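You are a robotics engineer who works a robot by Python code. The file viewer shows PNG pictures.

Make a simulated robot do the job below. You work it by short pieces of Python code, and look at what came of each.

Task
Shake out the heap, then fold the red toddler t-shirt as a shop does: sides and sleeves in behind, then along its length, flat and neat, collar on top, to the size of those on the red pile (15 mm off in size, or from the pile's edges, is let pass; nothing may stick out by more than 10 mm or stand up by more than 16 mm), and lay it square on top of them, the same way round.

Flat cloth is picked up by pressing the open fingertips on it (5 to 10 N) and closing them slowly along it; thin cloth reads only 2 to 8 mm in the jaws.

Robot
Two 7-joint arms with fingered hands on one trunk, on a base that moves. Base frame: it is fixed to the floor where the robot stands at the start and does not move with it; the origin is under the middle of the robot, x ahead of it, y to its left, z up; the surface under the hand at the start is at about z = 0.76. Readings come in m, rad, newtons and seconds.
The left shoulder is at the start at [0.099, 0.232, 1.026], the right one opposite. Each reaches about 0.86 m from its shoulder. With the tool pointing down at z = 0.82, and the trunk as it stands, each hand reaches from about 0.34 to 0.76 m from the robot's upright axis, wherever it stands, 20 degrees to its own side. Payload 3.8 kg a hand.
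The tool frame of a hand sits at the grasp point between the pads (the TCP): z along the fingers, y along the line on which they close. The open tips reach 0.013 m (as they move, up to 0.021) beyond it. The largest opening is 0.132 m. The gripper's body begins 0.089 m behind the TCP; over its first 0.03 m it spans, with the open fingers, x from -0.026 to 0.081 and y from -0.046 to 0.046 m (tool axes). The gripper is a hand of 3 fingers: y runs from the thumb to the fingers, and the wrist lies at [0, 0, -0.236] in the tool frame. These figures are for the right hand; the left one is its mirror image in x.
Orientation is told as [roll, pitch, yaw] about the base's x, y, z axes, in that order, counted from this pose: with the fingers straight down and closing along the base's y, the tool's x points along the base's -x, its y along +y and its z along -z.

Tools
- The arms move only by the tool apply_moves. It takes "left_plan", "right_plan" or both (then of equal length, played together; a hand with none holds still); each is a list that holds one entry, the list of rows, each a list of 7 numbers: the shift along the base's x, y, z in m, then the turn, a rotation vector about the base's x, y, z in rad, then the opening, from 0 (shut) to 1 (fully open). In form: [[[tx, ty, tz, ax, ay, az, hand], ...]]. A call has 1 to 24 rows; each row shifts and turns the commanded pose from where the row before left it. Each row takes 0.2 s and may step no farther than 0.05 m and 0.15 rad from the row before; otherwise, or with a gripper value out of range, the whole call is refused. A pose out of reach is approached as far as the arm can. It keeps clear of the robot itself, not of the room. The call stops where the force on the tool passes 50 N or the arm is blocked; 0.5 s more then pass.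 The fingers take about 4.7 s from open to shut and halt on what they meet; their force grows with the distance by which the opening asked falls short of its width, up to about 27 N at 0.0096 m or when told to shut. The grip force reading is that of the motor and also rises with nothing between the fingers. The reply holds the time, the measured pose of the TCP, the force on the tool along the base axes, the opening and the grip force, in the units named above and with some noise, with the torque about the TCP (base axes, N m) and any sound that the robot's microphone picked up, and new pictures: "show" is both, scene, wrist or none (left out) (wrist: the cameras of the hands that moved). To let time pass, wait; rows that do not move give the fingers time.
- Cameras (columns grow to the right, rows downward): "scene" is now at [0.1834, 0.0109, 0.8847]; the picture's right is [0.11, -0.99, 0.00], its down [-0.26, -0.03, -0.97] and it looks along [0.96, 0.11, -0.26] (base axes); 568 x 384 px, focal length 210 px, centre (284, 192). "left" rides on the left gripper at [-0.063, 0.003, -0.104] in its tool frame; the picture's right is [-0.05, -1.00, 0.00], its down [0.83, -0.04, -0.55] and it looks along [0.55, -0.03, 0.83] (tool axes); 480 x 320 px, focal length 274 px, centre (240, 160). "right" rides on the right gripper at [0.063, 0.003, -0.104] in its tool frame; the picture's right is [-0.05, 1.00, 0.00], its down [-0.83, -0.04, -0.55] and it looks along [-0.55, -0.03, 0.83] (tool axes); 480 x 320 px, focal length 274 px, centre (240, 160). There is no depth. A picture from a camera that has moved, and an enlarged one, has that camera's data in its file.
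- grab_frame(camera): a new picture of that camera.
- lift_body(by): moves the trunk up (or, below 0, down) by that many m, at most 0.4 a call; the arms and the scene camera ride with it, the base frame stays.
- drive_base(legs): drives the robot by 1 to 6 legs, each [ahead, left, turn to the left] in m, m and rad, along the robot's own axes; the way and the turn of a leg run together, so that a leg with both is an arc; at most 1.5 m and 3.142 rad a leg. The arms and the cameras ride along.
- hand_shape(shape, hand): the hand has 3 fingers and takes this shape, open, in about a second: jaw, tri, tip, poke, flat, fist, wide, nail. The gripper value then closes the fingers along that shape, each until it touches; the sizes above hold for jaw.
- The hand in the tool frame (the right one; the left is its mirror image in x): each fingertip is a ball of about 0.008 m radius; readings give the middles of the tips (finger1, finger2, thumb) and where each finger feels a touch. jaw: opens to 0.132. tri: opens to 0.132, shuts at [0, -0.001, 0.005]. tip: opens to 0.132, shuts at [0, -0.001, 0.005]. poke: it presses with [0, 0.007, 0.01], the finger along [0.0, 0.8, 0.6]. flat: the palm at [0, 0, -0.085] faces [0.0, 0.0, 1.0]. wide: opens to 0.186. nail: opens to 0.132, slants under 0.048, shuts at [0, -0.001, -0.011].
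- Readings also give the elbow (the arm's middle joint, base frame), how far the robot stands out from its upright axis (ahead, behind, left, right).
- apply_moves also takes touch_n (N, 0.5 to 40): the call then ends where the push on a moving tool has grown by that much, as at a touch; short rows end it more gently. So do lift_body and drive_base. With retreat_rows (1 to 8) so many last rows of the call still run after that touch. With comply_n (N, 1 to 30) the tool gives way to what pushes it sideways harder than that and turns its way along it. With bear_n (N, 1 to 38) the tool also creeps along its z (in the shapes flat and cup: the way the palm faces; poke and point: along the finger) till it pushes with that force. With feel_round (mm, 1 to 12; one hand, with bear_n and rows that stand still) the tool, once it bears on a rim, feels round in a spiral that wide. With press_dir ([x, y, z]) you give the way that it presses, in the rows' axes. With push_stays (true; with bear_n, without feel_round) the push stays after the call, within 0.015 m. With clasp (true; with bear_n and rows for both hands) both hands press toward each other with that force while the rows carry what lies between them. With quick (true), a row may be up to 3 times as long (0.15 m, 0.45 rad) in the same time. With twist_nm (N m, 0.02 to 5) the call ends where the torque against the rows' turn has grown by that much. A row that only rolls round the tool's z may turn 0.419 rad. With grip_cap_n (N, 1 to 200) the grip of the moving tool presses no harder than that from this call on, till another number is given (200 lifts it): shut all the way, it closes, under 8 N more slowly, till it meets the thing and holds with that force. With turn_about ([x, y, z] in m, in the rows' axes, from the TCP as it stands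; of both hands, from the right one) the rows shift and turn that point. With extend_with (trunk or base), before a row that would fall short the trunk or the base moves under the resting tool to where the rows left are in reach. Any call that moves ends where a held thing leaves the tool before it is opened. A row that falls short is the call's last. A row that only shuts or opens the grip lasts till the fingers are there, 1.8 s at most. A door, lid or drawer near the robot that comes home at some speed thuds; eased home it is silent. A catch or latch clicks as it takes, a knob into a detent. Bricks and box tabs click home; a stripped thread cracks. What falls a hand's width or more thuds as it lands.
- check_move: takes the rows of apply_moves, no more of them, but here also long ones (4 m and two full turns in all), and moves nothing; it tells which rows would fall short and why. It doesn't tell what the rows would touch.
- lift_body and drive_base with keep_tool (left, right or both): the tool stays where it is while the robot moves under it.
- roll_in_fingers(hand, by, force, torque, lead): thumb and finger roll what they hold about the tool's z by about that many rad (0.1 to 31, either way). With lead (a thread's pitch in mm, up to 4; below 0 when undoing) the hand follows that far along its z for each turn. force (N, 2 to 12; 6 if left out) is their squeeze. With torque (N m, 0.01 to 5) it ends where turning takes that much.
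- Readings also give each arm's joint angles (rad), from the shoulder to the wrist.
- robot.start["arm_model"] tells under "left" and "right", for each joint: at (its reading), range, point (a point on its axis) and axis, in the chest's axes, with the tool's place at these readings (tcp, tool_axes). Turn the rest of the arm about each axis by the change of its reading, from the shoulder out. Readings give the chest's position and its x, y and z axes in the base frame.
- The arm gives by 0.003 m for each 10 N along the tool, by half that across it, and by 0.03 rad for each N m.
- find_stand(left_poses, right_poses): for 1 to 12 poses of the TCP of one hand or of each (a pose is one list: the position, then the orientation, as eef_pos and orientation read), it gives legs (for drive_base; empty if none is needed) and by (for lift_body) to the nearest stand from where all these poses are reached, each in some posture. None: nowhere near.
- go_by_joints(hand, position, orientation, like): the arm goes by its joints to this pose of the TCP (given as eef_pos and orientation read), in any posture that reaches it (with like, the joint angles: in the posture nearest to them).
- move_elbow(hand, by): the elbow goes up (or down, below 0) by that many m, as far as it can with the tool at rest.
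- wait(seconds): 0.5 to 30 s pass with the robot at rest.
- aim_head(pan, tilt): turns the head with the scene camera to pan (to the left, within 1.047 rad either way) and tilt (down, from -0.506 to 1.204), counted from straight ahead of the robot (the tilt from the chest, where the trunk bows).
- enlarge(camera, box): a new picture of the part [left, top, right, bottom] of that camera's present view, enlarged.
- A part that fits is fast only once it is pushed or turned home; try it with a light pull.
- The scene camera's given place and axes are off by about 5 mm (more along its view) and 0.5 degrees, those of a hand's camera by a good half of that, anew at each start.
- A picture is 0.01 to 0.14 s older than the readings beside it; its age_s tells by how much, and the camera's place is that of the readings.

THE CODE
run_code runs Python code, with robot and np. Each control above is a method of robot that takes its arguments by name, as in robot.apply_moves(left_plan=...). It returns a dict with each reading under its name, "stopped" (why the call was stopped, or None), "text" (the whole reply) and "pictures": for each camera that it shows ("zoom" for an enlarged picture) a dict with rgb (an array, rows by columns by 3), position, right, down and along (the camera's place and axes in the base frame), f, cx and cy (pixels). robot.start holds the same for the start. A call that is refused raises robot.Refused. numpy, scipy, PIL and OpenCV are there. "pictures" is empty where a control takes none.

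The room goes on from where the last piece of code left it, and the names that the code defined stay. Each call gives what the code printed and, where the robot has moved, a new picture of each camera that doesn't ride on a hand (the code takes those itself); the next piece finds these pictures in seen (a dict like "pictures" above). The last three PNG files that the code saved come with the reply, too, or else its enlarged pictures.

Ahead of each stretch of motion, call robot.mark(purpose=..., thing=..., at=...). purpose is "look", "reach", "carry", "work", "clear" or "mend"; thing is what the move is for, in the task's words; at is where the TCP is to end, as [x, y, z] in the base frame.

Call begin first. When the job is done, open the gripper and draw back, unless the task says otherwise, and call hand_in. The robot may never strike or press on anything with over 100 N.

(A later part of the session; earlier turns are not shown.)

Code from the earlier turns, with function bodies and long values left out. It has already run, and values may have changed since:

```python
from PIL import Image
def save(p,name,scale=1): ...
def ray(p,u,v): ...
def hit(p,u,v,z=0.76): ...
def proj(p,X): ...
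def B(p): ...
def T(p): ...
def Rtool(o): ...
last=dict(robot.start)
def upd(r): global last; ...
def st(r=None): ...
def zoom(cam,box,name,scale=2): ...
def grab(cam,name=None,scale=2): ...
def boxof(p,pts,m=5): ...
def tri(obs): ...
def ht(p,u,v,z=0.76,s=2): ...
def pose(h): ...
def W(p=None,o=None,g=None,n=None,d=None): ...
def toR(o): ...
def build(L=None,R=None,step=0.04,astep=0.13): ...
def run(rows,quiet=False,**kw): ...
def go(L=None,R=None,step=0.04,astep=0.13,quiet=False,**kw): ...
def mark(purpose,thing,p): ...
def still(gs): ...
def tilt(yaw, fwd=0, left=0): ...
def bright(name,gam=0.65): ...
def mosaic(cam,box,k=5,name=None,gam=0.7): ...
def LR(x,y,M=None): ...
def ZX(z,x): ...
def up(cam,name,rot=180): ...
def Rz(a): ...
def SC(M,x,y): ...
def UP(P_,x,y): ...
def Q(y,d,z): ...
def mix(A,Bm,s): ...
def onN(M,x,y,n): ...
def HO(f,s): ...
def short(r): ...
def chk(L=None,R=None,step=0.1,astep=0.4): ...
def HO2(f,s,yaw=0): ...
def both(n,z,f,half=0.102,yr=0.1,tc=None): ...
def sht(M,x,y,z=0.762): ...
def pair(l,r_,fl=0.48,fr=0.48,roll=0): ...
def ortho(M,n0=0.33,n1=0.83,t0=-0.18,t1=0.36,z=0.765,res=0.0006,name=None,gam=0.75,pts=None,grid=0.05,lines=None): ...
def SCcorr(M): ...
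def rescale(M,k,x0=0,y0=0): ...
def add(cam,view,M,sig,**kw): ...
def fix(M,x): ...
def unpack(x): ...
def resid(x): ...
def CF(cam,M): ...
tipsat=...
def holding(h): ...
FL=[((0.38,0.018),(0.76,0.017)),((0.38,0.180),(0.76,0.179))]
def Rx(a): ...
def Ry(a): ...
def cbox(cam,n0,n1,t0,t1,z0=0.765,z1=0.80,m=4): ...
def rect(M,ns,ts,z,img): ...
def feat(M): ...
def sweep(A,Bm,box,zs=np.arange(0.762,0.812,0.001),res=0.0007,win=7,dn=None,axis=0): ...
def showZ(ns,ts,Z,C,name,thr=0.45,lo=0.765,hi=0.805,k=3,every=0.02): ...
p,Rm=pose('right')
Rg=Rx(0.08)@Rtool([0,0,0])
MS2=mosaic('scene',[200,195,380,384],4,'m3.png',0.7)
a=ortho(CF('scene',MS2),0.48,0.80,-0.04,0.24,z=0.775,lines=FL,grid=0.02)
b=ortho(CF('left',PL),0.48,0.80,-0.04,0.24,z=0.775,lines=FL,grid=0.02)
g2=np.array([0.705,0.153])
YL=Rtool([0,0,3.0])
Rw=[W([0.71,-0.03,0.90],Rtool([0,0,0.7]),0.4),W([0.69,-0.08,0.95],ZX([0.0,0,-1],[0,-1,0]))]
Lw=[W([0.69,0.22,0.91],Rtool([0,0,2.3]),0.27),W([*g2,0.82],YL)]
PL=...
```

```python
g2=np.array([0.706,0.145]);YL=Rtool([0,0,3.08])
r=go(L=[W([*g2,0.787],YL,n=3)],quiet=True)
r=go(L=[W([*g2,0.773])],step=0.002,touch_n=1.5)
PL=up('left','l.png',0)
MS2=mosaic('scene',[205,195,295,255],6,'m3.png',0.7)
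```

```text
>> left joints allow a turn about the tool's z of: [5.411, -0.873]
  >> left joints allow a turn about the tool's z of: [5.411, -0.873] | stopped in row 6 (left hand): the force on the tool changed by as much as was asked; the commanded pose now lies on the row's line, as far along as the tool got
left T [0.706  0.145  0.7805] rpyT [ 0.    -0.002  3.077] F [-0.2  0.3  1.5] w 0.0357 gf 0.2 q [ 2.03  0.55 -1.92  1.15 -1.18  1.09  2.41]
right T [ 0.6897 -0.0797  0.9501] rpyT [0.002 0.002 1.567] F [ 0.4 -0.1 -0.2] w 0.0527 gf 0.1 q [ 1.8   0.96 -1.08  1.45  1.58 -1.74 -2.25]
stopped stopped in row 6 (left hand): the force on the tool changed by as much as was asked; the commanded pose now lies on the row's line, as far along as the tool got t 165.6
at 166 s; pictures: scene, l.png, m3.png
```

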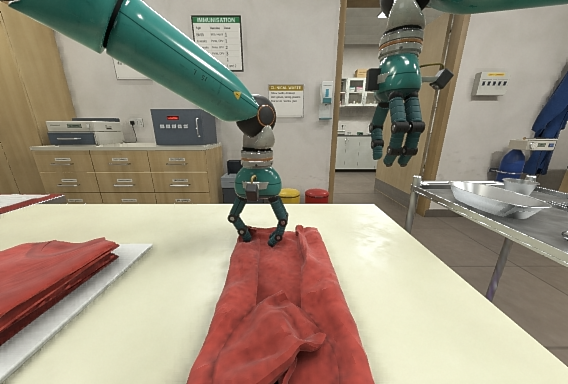

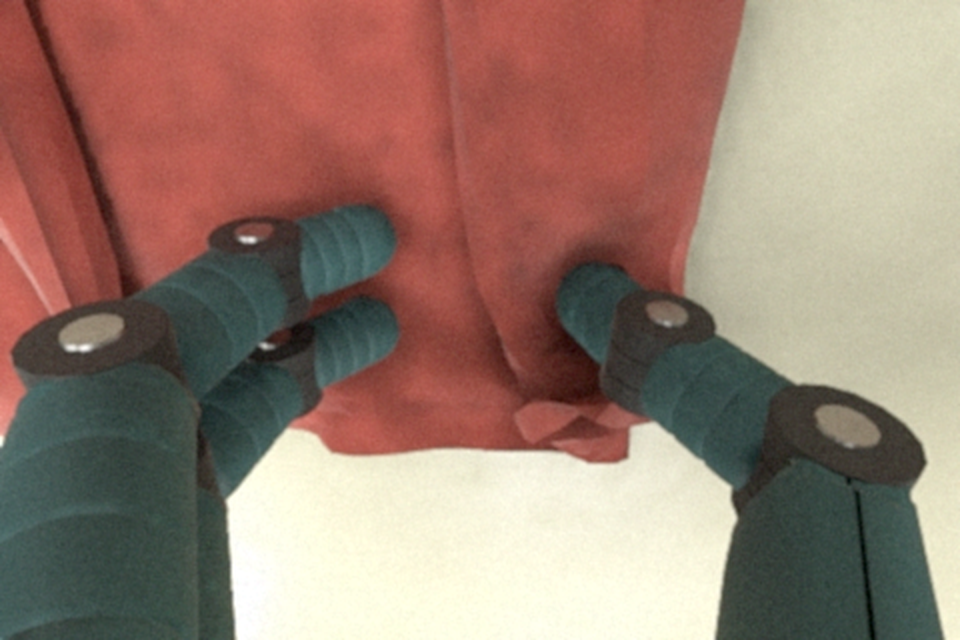

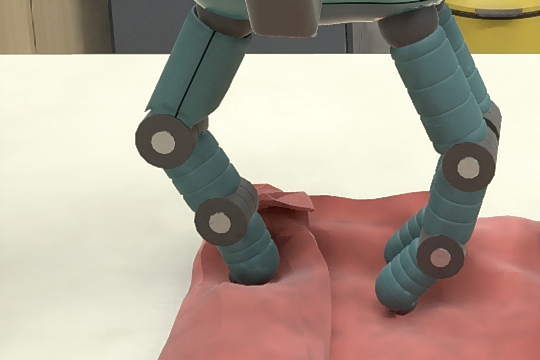

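```python
p,Rm=pose('left')
Lw=[W(p+[0,0.0155*k/6,0.001-0.002*max(0,k-3)/3],None,max(0,0.27*(1-k/6))) for k in range(1,7)]
mark('work','red toddler t-shirt: pinch the left flap edge',Lw[-1]['p'])
r=go(L=Lw,quiet=True);r=run({'left':still([0])});print(holding('left'))
PL=up('left','l.png',0)
MS2=mosaic('scene',[205,195,295,255],6,'m3.png',0.7)
```

```text
>> left joints allow a turn about the tool's z of: [5.411, -0.873]
  >> left joints allow a turn about the tool's z of: [5.411, -0.873]
left T [0.7064 0.1606 0.7791] rpyT [ 0.001 -0.002  3.077] F [ 0.3 -0.3  1.2] w 0.0067 gf 26.7 q [ 2.02  0.59 -1.92  1.18 -1.19  1.08  2.4 ]
right T [ 0.6897 -0.0798  0.9501] rpyT [0.002 0.002 1.567] F [ 0.3 -0.1 -0.1] w 0.0527 gf 0.1 q [ 1.8   0.96 -1.08  1.45  1.58 -1.74 -2.25]
stopped None t 167.8
(-0.0028, 0.0098)
at 168 s; pictures: scene, l.png, m3.png
```

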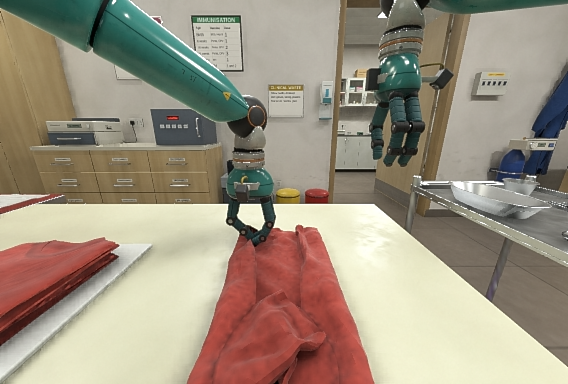

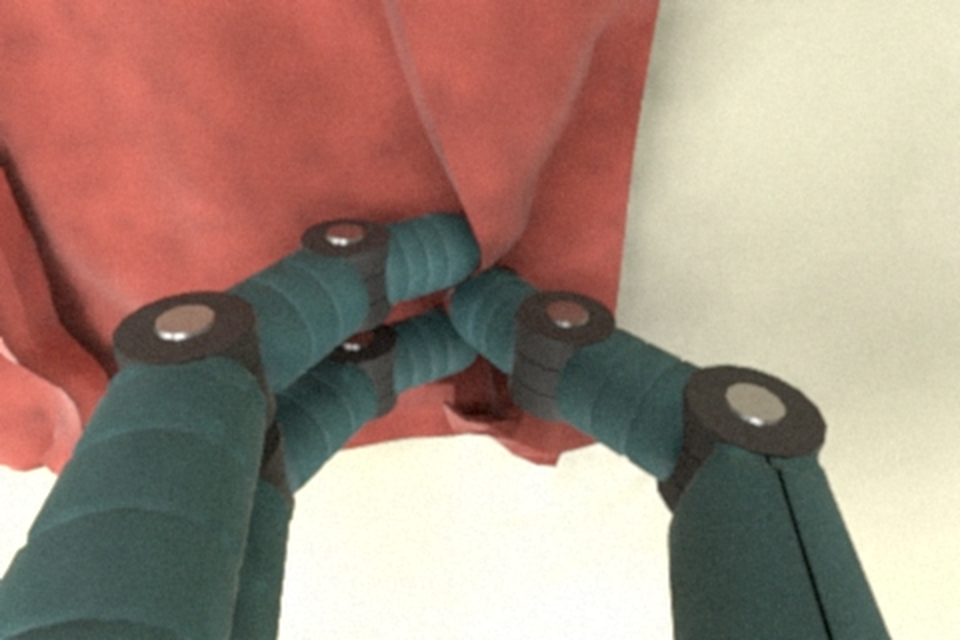

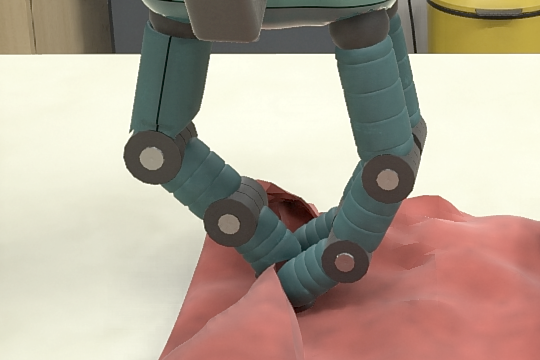

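```python
mark('work','red toddler t-shirt: draw the left side in at the hem',[0.707,0.12,0.788])
r=go(L=[W([0.706,0.156,0.791],YL,n=2),W([0.707,0.14,0.795],Rx(0.06)@YL,n=2),W([0.708,0.123,0.792],Rx(0.1)@YL,n=2)]);print(holding('left'))
PL=up('left','l.png',0)
MS2=mosaic('scene',[180,195,380,384],4,'m3.png',0.7)
ortho(CF('scene',MS2),0.48,0.80,-0.04,0.24,z=0.775,lines=FL,grid=0.02,name='o1.png');None
```

```text
>> left joints allow a turn about the tool's z of: [5.411, -0.524]
left T [0.7069 0.1224 0.7924] rpyT [-0.096 -0.005  3.08 ] F [-0.1  0.5  0.2] w 0.0065 gf 27.2 q [ 2.06  0.43 -1.93  1.04 -1.18  1.19  2.45]
right T [ 0.6898 -0.0799  0.9502] rpyT [0.002 0.002 1.567] F [ 0.4 -0.1 -0.1] w 0.0527 gf 0.0 q [ 1.8   0.96 -1.08  1.45  1.58 -1.74 -2.25]
stopped None t 169.7
(-0.0028, 0.0098)
at 170 s; pictures: scene, l.png, m3.png, o1.png
```

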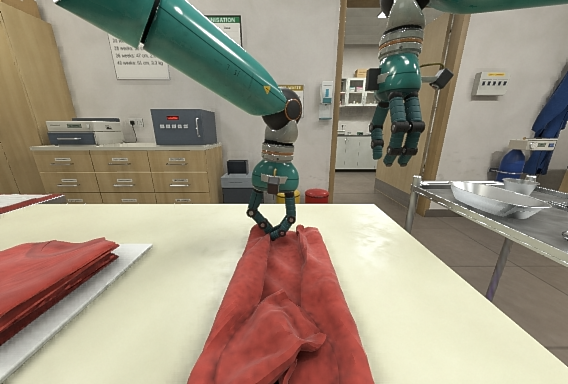

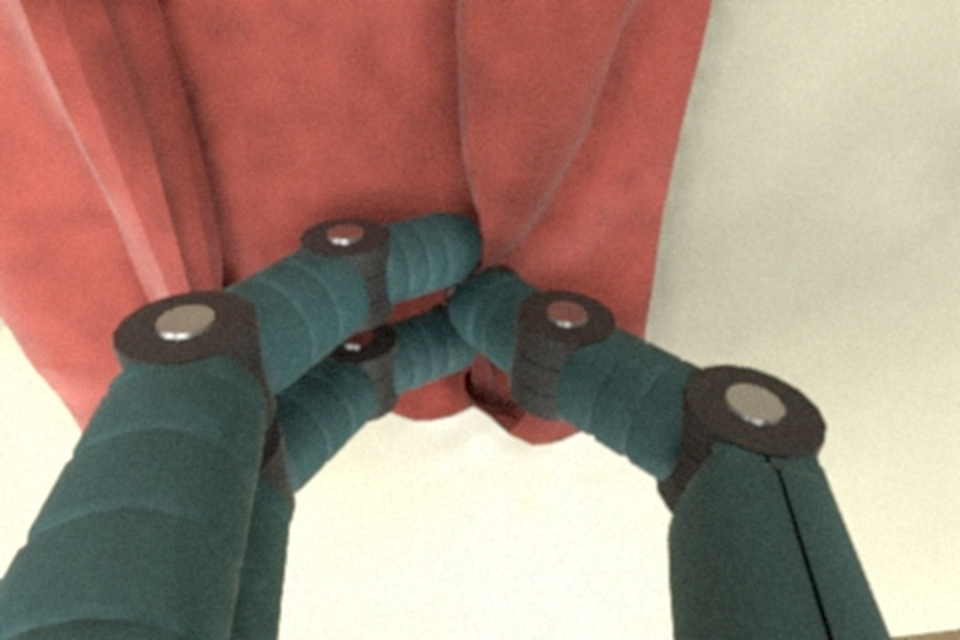

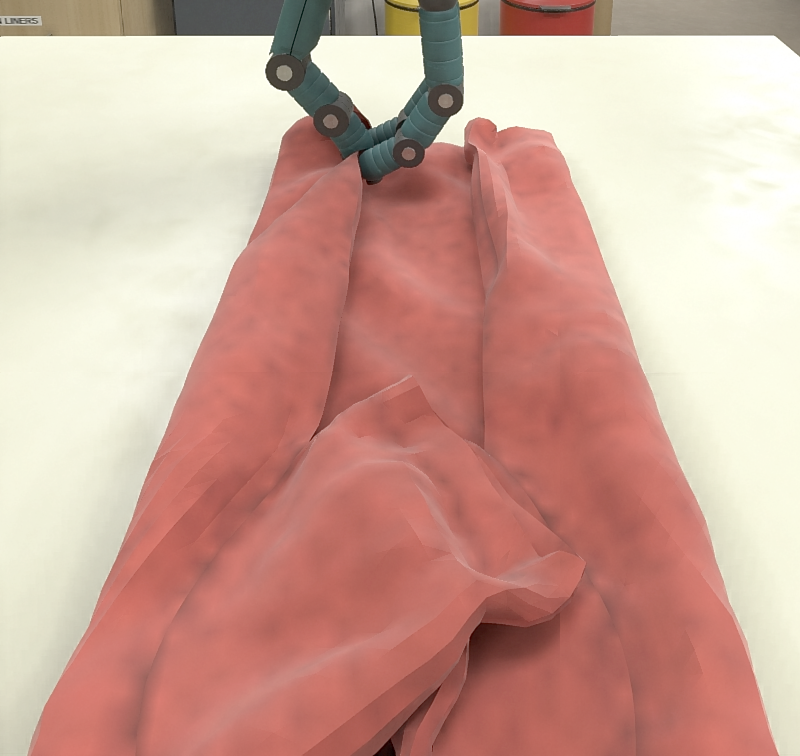

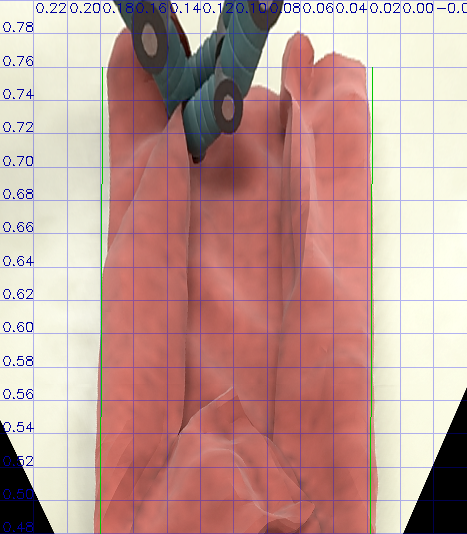

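```python
r=go(L=[W([0.707,0.122,0.786],Rx(0.12)@YL,n=2)],quiet=True)
mark('clear','red toddler t-shirt: let the left flap go',[0.73,0.16,0.86])
r=go(L=[W([0.707,0.116,0.790],Rx(0.05)@YL,0.15,n=3),W([0.707,0.110,0.802],YL,n=2),W([0.71,0.125,0.835],n=1)],quiet=True)
def HV(f,lean,s): return ZX([np.sin(f),s*lean,-np.cos(f)],[0,-1,0])
Lw=[W([0.72,0.16,0.87],Rtool([0,0,2.3]),0.34),W([0.73,0.165,0.865],HV(-0.05,0.15,-1))]
Rw=[W([0.70,-0.05,0.92],None,0.34),W([0.73,0.03,0.865],HV(-0.05,0.15,1))]
if chk(L=Lw+[W([0.738,0.153,0.778],HV(-0.1,0.18,-1))],R=Rw+[W([0.738,0.043,0.778],HV(-0.1,0.18,1))],step=0.05):
    mark('reach','red toddler t-shirt: both hem corners',[0.735,0.043,0.78])
    r=go(L=Lw,R=Rw,step=0.035)
    PL=up('left','l.png',0);PR=up('right','r.png',0)
    MS2=mosaic('scene',[180,195,380,384],4,'m3.png',0.7)
```

```text
>> left joints allow a turn about the tool's z of: [5.411, -0.524]
  >> left joints allow a turn about the tool's z of: [5.411, -0.873]
['every row is in reach']
  >> left joints allow a turn about the tool's z of: [3.665, -2.618] | right joints allow a turn about the tool's z of: [5.236, -0.524]
left T [0.7301 0.1645 0.8645] rpyT [0.052 0.146 1.579] F [-0.3 -0.1  0.5] w 0.0443 gf 0.0 q [ 1.99  0.7  -1.62  1.09 -1.18  1.3   0.75]
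right T [0.7298 0.0293 0.8648] rpyT [ 0.052 -0.148  1.562] F [ 0.1 -0.2  0. ] w 0.0441 gf 0.0 q [ 1.74  0.62 -1.08  1.07  1.53 -1.57 -2.34]
stopped None t 175.4
at 175 s; pictures: scene, l.png, r.png, m3.png
```

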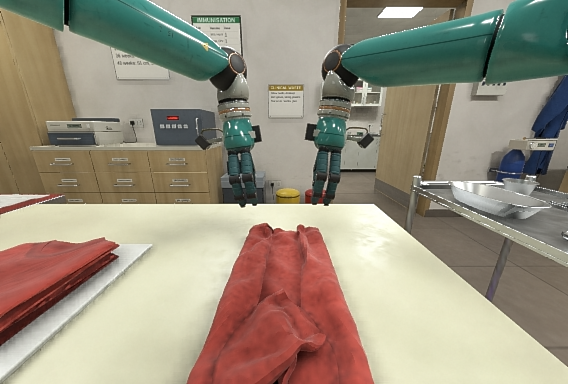

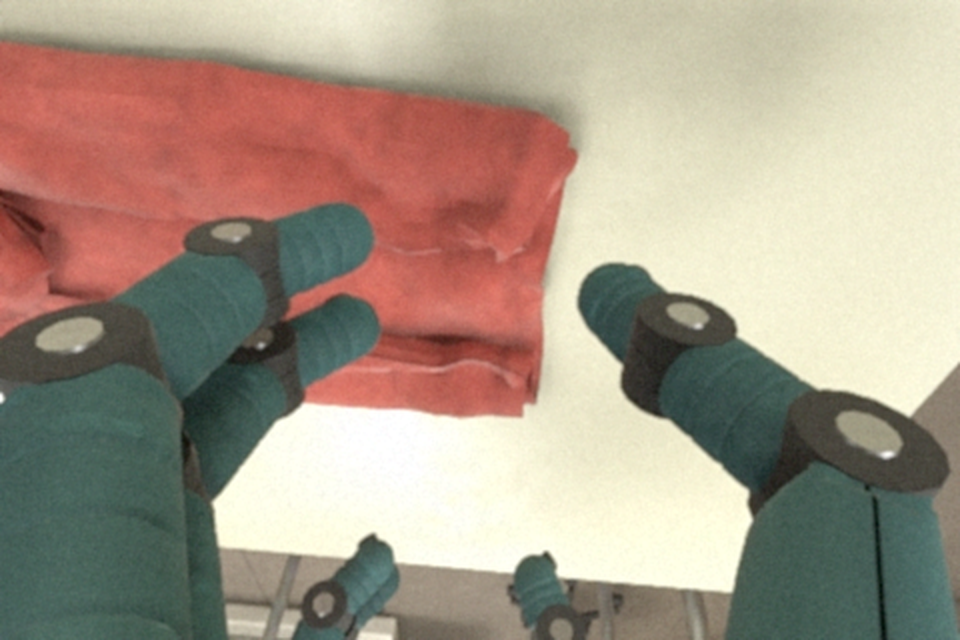

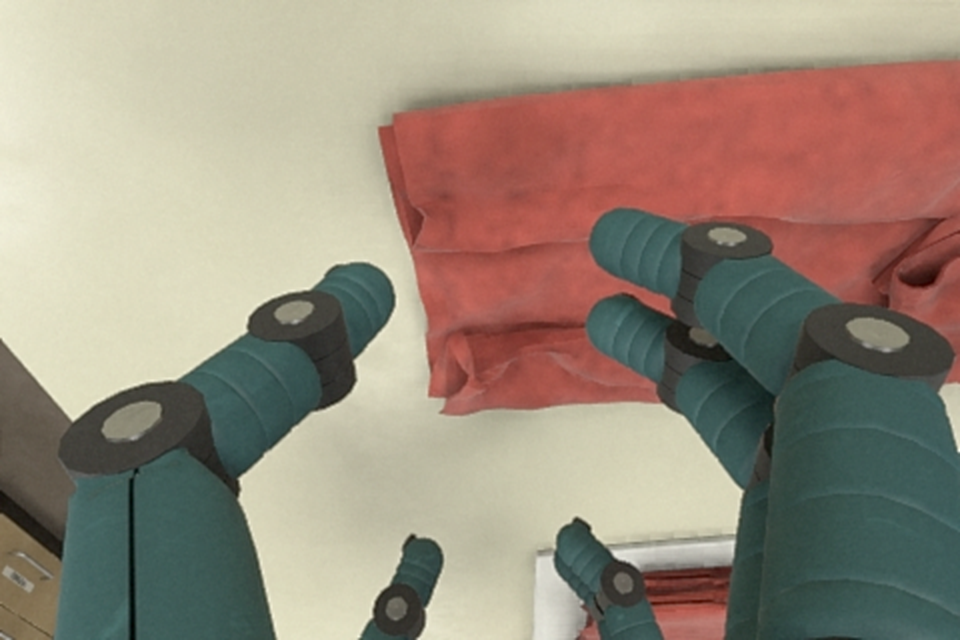

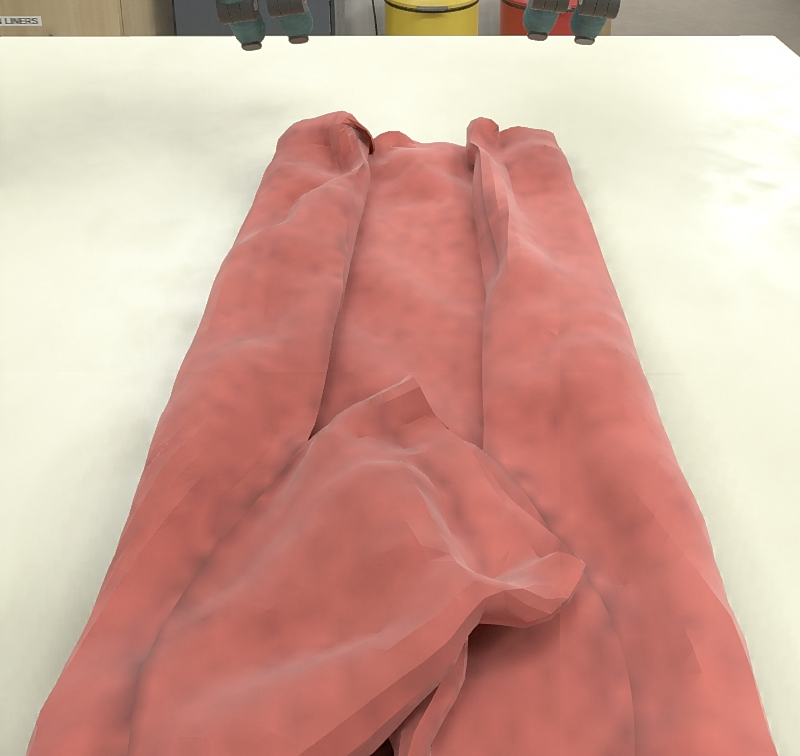

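```python
ML2=mosaic('left',[0,10,310,220],4,'m1.png',0.8);MR2=mosaic('right',[180,20,480,215],4,'m2.png',0.8)
a=ortho(CF('left',ML2),0.52,0.78,0.08,0.20,0.776,0.0003,grid=0.02);b=ortho(CF('right',MR2),0.52,0.78,0.0,0.12,0.776,0.0003,grid=0.02)
Image.fromarray(np.hstack([a,b])).save('o1.png')
# lump, from the two scene views (before and after the step forward)
```

```text
at 175 s; pictures: m1.png, m2.png, o1.png
```

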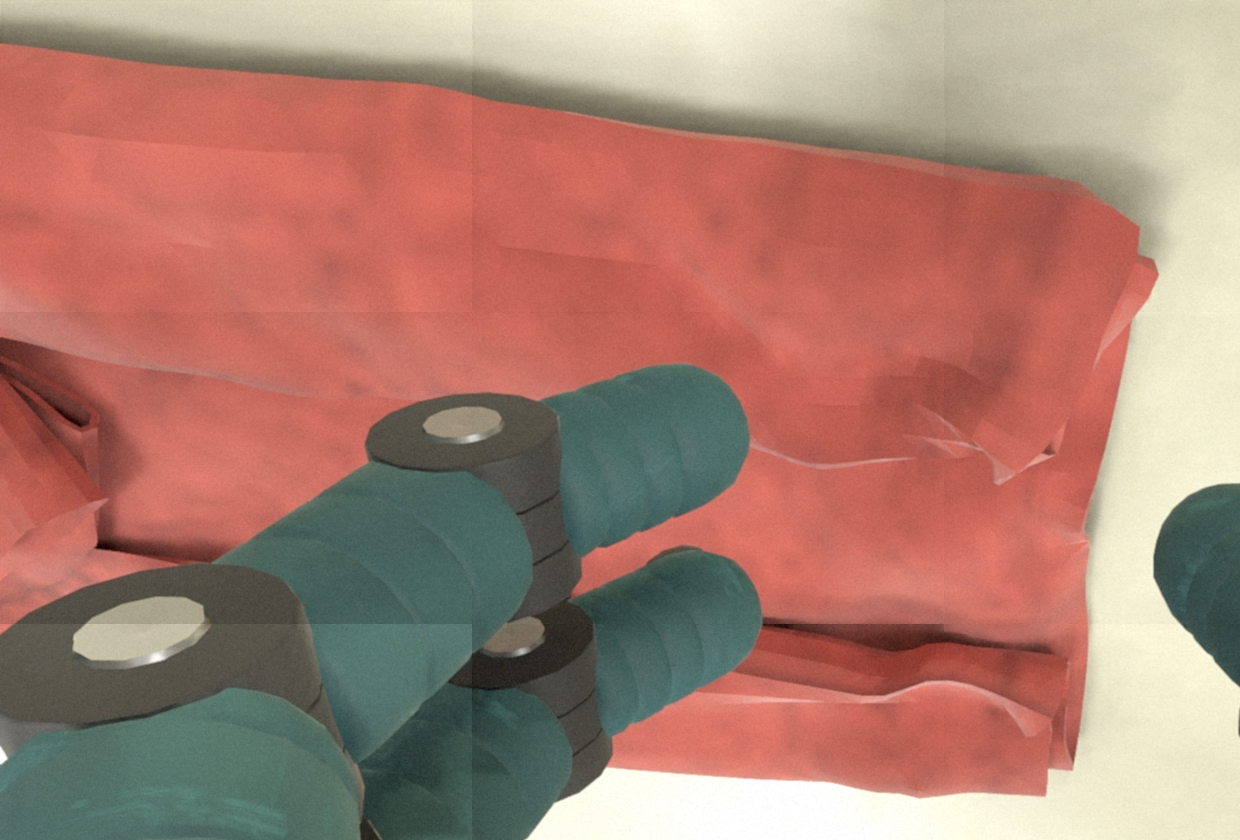

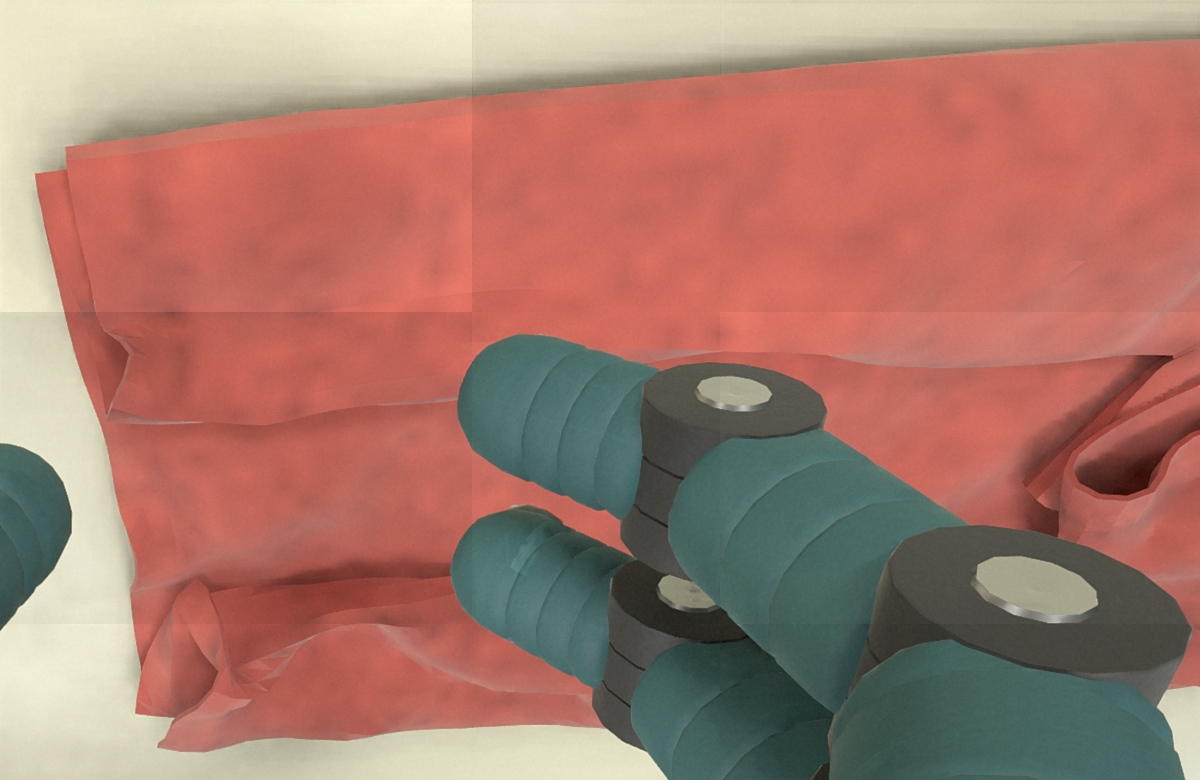

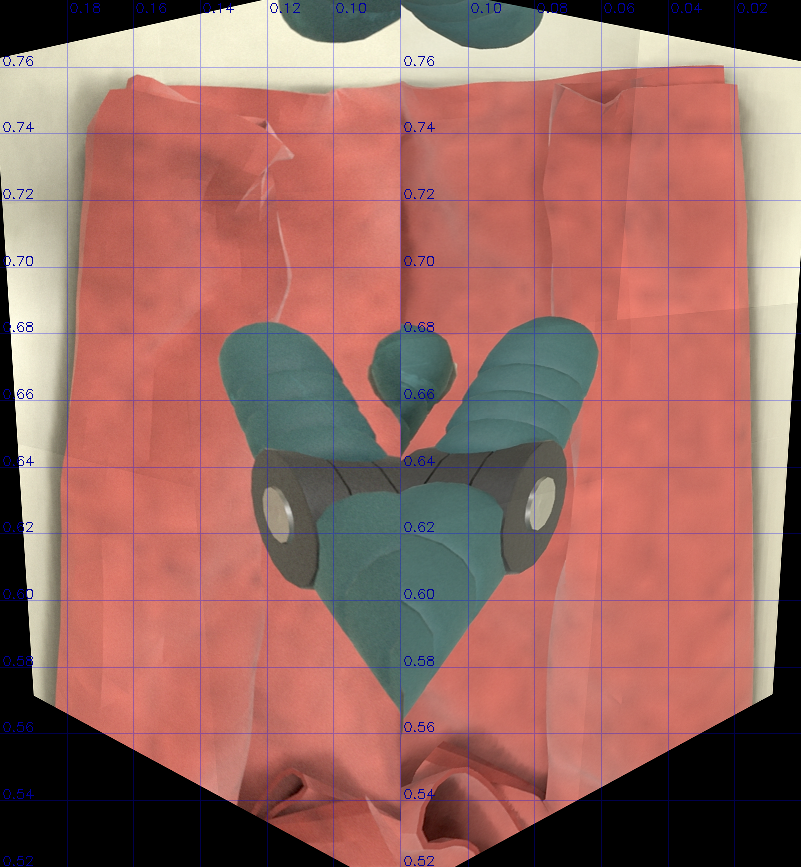

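```python
Sx=CF('scene',MS2);Lx=CF('left',ML2);Rx_=CF('right',MR2)
print(tri([(Sx,412,377),(Lx,105,502)]),tri([(Sx,412,377),(Rx_,1075,487)]),tri([(Lx,105,502),(Rx_,1075,487)]))
print('Lhem top',tri([(Sx,345,113),(Lx,1100,330)]))
# sleeve tip: earlier hand-camera map put it near (0.465,0.045) at z=0.776 from the left camera at (0.57,0.32,1.10)
d=T(ray(Sx,585,562));o=T(Sx['position'])
for z in(0.785,0.79,0.795,0.80,0.805): print(z,'tip',o+d*(z-o[2])/d[2],' ridge',T(hit(Sx,490,580,z)),T(hit(Sx,400,465,z)))
Pl=CF('left',PL);Pr=CF('right',PR)
```

```text
(array([0.5528, 0.0998, 0.7881]), array([0.0002, 0.0002])) (array([0.5553, 0.1005, 0.7861]), array([0.0006, 0.0006])) (array([0.555 , 0.1005, 0.788 ]), array([0.0016, 0.0016]))
Lhem top (array([0.7506, 0.1457, 0.7879]), array([0.0077, 0.0077]))
0.785 tip [0.4885 0.0533 0.785 ]  ridge [0.4836 0.0791 0.785 ] [0.5197 0.1034 0.785 ]
0.79 tip [0.4845 0.0543 0.79  ]  ridge [0.4797 0.0795 0.79  ] [0.5149 0.1032 0.79  ]
0.795 tip [0.4805 0.0553 0.795 ]  ridge [0.4758 0.0799 0.795 ] [0.5102 0.1031 0.795 ]
0.8 tip [0.4765 0.0564 0.8   ]  ridge [0.4719 0.0804 0.8   ] [0.5055 0.103  0.8   ]
0.805 tip [0.4725 0.0574 0.805 ]  ridge [0.468  0.0808 0.805 ] [0.5007 0.1028 0.805 ]
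at 175 s; pictures: none, as the robot has not moved
```

```python
c=np.array([0.497,0.096]);oP=Rtool([0,0,2.2-np.pi+np.pi])
oP=Rtool([0,0,-0.6])
Rw=[W([0.60,0.06,0.86],Rtool([0,0,0.4]),0.14),W([*c,0.82],oP)]
if chk(R=Rw+[W([*c,0.778])],step=0.05):
    mark('work','red toddler t-shirt: pat the crossed sleeves flat',[*c,0.782])
    r=go(R=Rw,step=0.04,quiet=True)
    MSa=mosaic('scene',[215,270,365,384],5,'m1.png',0.7)
    r=go(R=[W([*c,0.795],n=2)],quiet=True)
    r=go(R=[W([*c,0.774])],step=0.004,touch_n=6)
    MSb=mosaic('scene',[215,270,365,384],5,'m2.png',0.7)
    r=go(R=[W([*c,0.84],n=3)])
    MSc=mosaic('scene',[215,270,365,384],5,'m3.png',0.7)
```

```text
['every row is in reach']
  >> right joints allow a turn about the tool's z of: [2.269, -3.665]
  >> right joints allow a turn about the tool's z of: [2.443, -3.665]
  >> right joints allow a turn about the tool's z of: [2.443, -3.665] | stopped in row 6 (right hand): the force on the tool changed by as much as was asked; the commanded pose now lies on the row's line, as far along as the tool got
left T [0.7299 0.1643 0.8643] rpyT [0.052 0.147 1.581] F [0.1 0.  0.5] w 0.0443 gf 0.2 q [ 1.99  0.7  -1.62  1.09 -1.18  1.3   0.76]
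right T [0.4971 0.0966 0.7823] rpyT [-0.002  0.    -0.601] F [ 0.6 -0.7  3.1] w 0.0187 gf 0.0 q [ 1.52  0.57 -1.22  1.95  1.24 -1.65  0.68]
stopped stopped in row 6 (right hand): the force on the tool changed by as much as was asked; the commanded pose now lies on the row's line, as far along as the tool got t 182.0
  >> right joints allow a turn about the tool's z of: [2.269, -3.665]
left T [0.7303 0.1646 0.8645] rpyT [0.052 0.147 1.581] F [0.  0.  0.3] w 0.0443 gf 0.1 q [ 1.99  0.7  -1.62  1.09 -1.18  1.3   0.76]
right T [0.4977 0.0953 0.8396] rpyT [-0.002  0.    -0.601] F [ 0.5  0.1 -0.3] w 0.0176 gf 0.1 q [ 1.6   0.6  -1.13  2.    1.36 -1.73  0.71]
stopped None t 183.4
at 183 s; pictures: scene, m1.png, m2.png, m3.png
```

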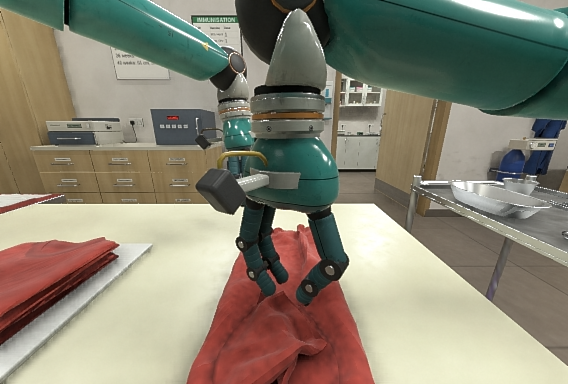

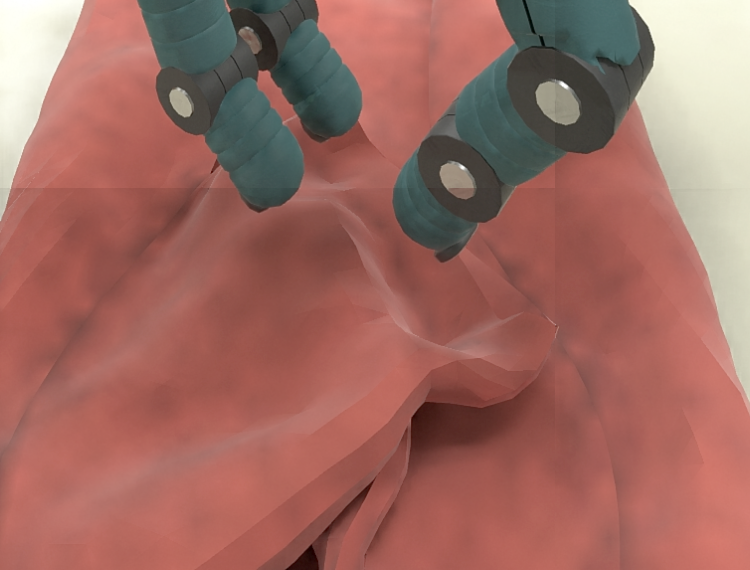

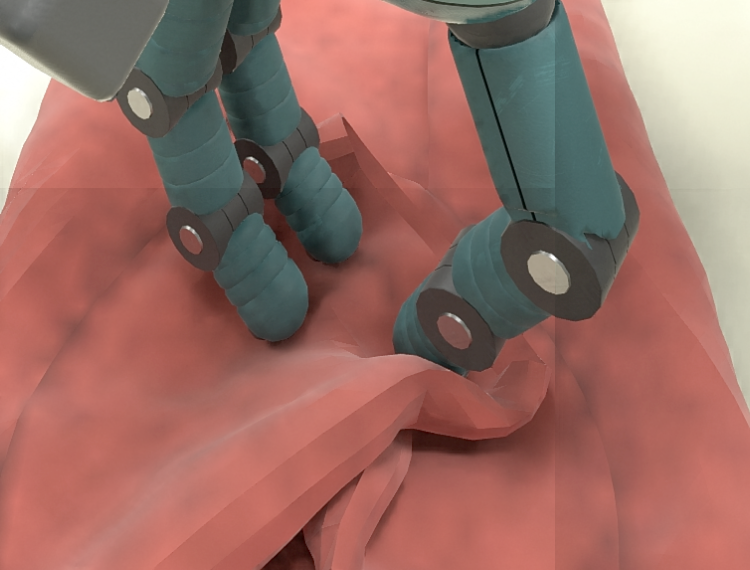

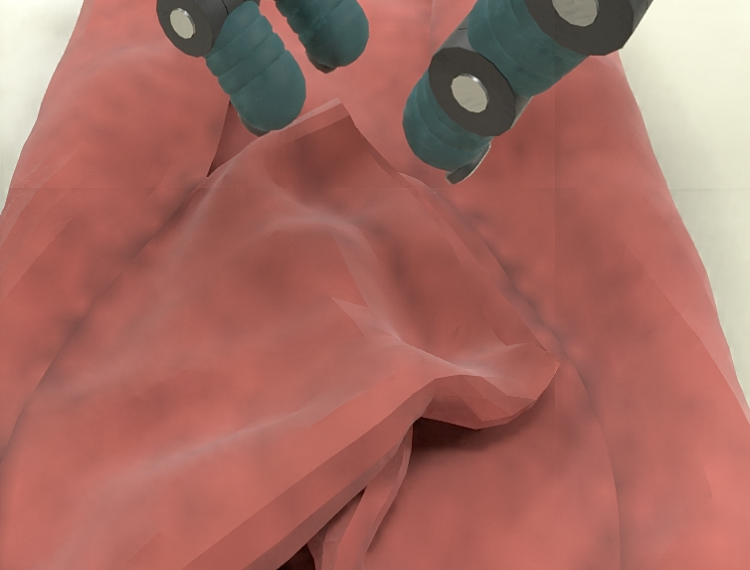

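```python
c=np.array([0.470,0.098])
Rw=[W([0.478,0.097,0.825],Rtool([0,0,-0.3]),0.08),W([*c,0.793],n=2)]
if chk(R=Rw+[W([*c,0.778])],step=0.05):
    r=go(R=Rw,quiet=True)
    r=go(R=[W([*c,0.774])],step=0.004,touch_n=6,quiet=True)
    mark('reach','red toddler t-shirt: right hem corner',[0.738,0.043,0.82])
    hL=np.array([0.741,0.150]);hR=np.array([0.745,0.043])
    Rw=[W([0.475,0.095,0.83],n=2),W([0.60,0.05,0.87],Rtool([0,0,0.7]),0.3),W([hR[0]-0.005,hR[1]-0.004,0.825],HV(-0.08,0.15,1))]
    Lw=[W(),W(None,None,0.3),W([hL[0]-0.005,hL[1]+0.004,0.825],HV(-0.08,0.15,-1))]
    if chk(L=Lw,R=Rw,step=0.05):
        r=go(L=Lw,R=Rw)
        MSc=mosaic('scene',[215,270,365,384],5,'m3.png',0.7)
        PL=grab('left');PR=grab('right')
        a=ortho(CF('left',PL),0.68,0.80,0.10,0.20,0.776,0.0002,grid=0.02,pts=tipsat('left',0));b=ortho(CF('right',PR),0.68,0.80,0.0,0.10,0.776,0.0002,grid=0.02,pts=tipsat('right',0))
        Image.fromarray(np.hstack([a,b])).save('o1.png')
```

```text
['every row is in reach']
  >> right joints allow a turn about the tool's z of: [2.618, -3.491]
  >> right joints allow a turn about the tool's z of: [2.618, -3.491] | stopped in row 5 (right hand): the force on the tool changed by as much as was asked; the commanded pose now lies on the row's line, as far along as the tool got
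['every row is in reach']
  >> left joints allow a turn about the tool's z of: [3.665, -2.443] | right joints allow a turn about the tool's z of: [5.411, -0.524]
left T [0.7362 0.1544 0.8254] rpyT [0.081 0.147 1.586] F [-0.1  0.2  0.5] w 0.0399 gf 0.1 q [ 1.93  0.6  -1.62  0.95 -1.18  1.29  0.7 ]
right T [0.74   0.038  0.8241] rpyT [ 0.08  -0.141  1.557] F [ 0.3 -0.1 -0.3] w 0.0389 gf 0.1 q [ 1.72  0.52 -1.1   0.9   1.5  -1.54 -2.43]
stopped None t 190.4
at 190 s; pictures: scene, m3.png, o1.png
```

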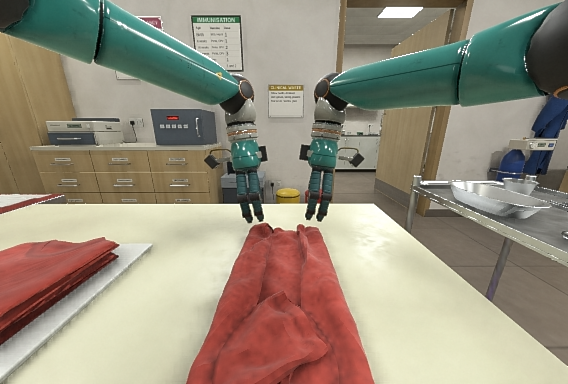

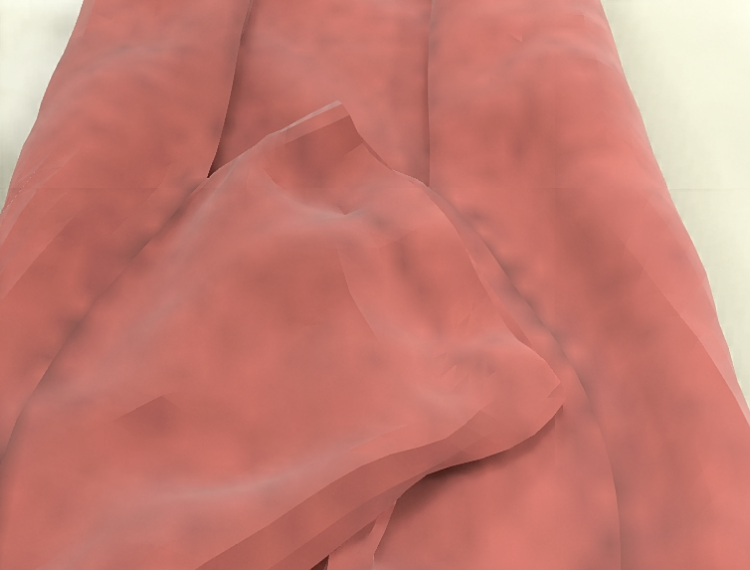

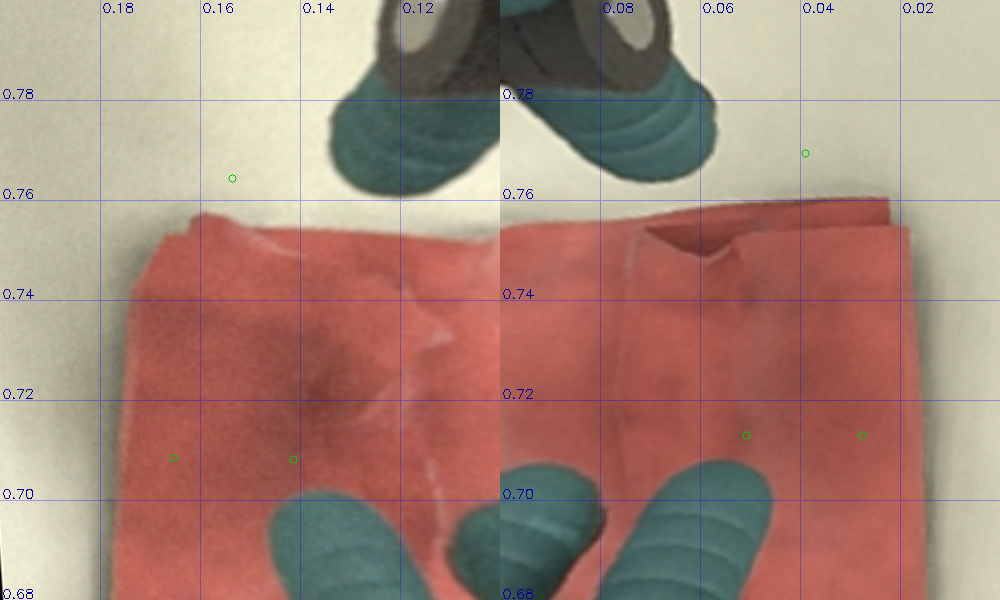

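```python
hL=np.array([0.7415,0.150]);hR=np.array([0.7455,0.043])
oLh=HV(-0.08,0.10,-1);oRh=HV(-0.08,0.10,1)
Lw=[W([*hL,0.792],oLh,0.27,n=3),W([*hL,0.784],n=2)];Rw=[W([*hR,0.792],oRh,0.27,n=3),W([*hR,0.783],n=2)]
if chk(L=Lw,R=Rw):
    r=go(L=Lw,R=Rw)
    mark('work','red toddler t-shirt: pinch both hem corners',[0.738,0.043,0.777])
    rows=still([0.27]*5)+[[float(x) for x in B([-0.002,0,0])]+[0.,0,0,g] for g in(0.2,0.13,0.06,0.0)]+still([0.0,0.0])
    r=run({'left':rows,'right':rows},bear_n=7)
    print(holding('left'),holding('right'))
    PL=up('left','l.png',0);PR=up('right','r.png',0)
```

```text
['every row is in reach']
  >> left joints allow a turn about the tool's z of: [3.665, -2.443] | right joints allow a turn about the tool's z of: [5.411, -0.524]
left T [0.7417 0.1496 0.7837] rpyT [0.082 0.101 1.579] F [ 0.   0.3 -0.1] w 0.0351 gf 0.1 q [ 1.88  0.49 -1.65  0.8  -1.2   1.28  0.65]
right T [0.7454 0.0439 0.7833] rpyT [ 0.08  -0.103  1.565] F [ 0.6  0.1 -0.2] w 0.0363 gf 0.1 q [ 1.7   0.42 -1.13  0.74  1.46 -1.49 -2.5 ]
stopped None t 191.9
  >> left joints allow a turn about the tool's z of: [3.665, -2.443] | right joints allow a turn about the tool's z of: [5.411, -0.524]
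left T [0.7339 0.1491 0.7776] rpyT [0.077 0.101 1.579] F [1.5 0.5 8.9] w 0.0107 gf 27.2 q [ 1.87  0.51 -1.66  0.86 -1.22  1.25  0.69]
right T [0.7367 0.0447 0.7771] rpyT [ 0.079 -0.105  1.567] F [ 2.6 -0.2  8.1] w 0.0002 gf 13.8 q [ 1.68  0.44 -1.12  0.81  1.44 -1.48 -2.46]
stopped None t 194.6
(-0.0049, 0.01325) (-0.0067, 0.0199)
at 195 s; pictures: scene, l.png, r.png
```

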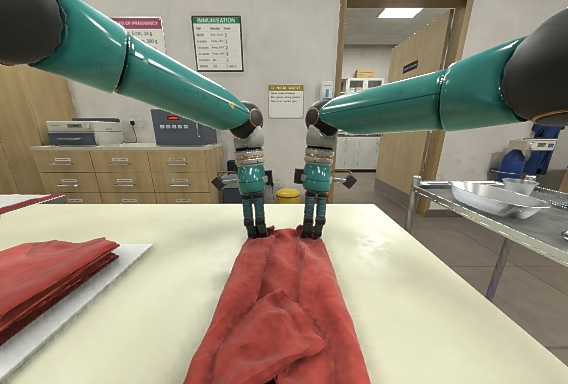

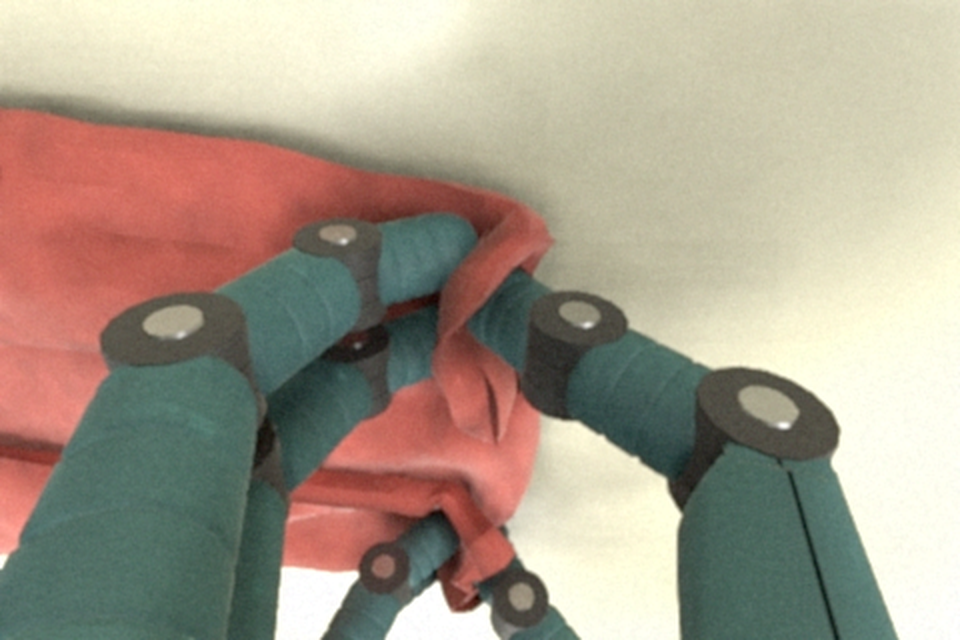

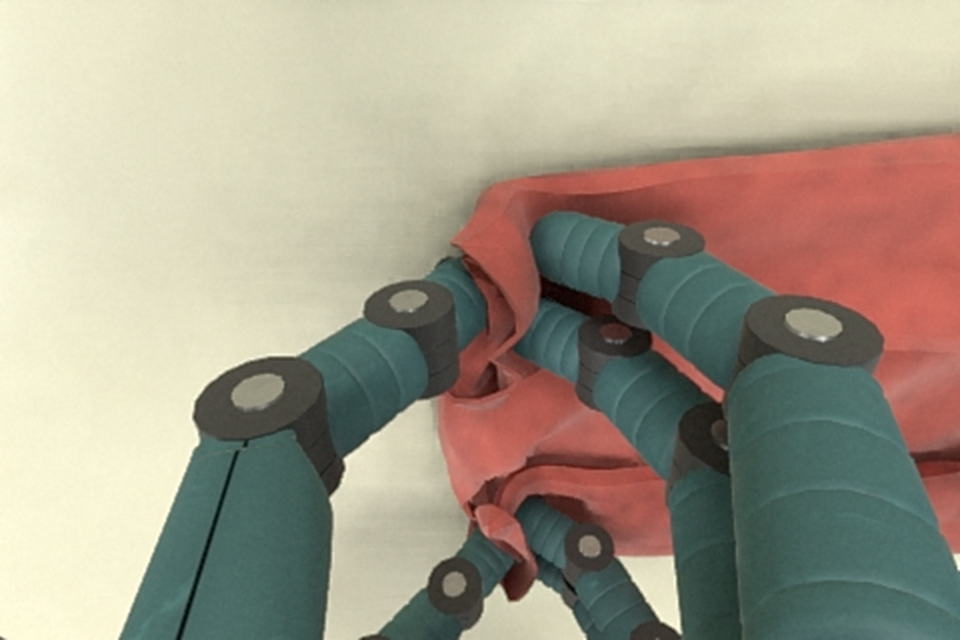

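```python
r=go(L=[W(d=[0,0,0.002],n=2)],R=[W(d=[0,0,0.002],n=2)],quiet=True)
r=run({'right':still([0.0,0.0])});print(holding('left'),holding('right'),last['right_fingertips'])
if last['right_gripper_force']>22:
    mark('work','red toddler t-shirt: fold the hem over to the collar',[0.407,0.043,0.80])
    Lw=[W([0.73,0.150,0.80],HV(-0.1,0.1,-1),n=2),W([0.712,0.151,0.84],HV(-0.05,0.1,-1)),W([0.68,0.151,0.87],HV(0.05,0.1,-1))]
    Rw=[W([0.733,0.044,0.80],HV(-0.1,0.1,1),n=2),W([0.715,0.043,0.84],HV(-0.05,0.1,1)),W([0.683,0.043,0.87],HV(0.05,0.1,1))]
    r=go(L=Lw,R=Rw,step=0.02);print(holding('left'),holding('right'))
MS2=mosaic('scene',[180,150,380,384],4,'m3.png',0.7)
PL=up('left','l.png',0);PR=up('right','r.png',0)
```

```text
>> left joints allow a turn about the tool's z of: [3.665, -2.443] | right joints allow a turn about the tool's z of: [5.411, -0.524]
  >> right joints allow a turn about the tool's z of: [5.411, -0.524]
left T [0.7336 0.149  0.7785] rpyT [0.079 0.101 1.577] F [1.1 0.3 5.7] w 0.0088 gf 27.1 q [ 1.87  0.52 -1.65  0.87 -1.22  1.25  0.69]
right T [0.736  0.0449 0.7766] rpyT [ 0.08  -0.105  1.565] F [0.2 0.4 3.8] w 0.0 gf 27.4 q [ 1.68  0.45 -1.12  0.82  1.44 -1.48 -2.46]
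stopped None t 196.0
(-0.0049, 0.0125) (-0.0039, 0.0139) [[0.0118, 0.0111, 0.003], [-0.0123, 0.0089, 0.0069], [0.0004, -0.0039, 0.0028]]
  >> left joints allow a turn about the tool's z of: [4.014, -2.443] | right joints allow a turn about the tool's z of: [5.236, -0.873]
left T [0.6791 0.1504 0.8668] rpyT [-0.047  0.098  1.565] F [ 0.4 -0.5  0.2] w 0.008 gf 26.8 q [ 2.05  0.8  -1.67  1.49 -1.33  1.18  1.07]
right T [0.6825 0.0416 0.8686] rpyT [-0.052 -0.096  1.571] F [ 0.7  0.3 -0.4] w 0.0 gf 27.0 q [ 1.68  0.71 -1.06  1.46  1.4  -1.58 -2.06]
stopped None t 198.1
(-0.0049, 0.0125) (-0.0039, 0.0139)
at 198 s; pictures: scene, m3.png, l.png, r.png
```

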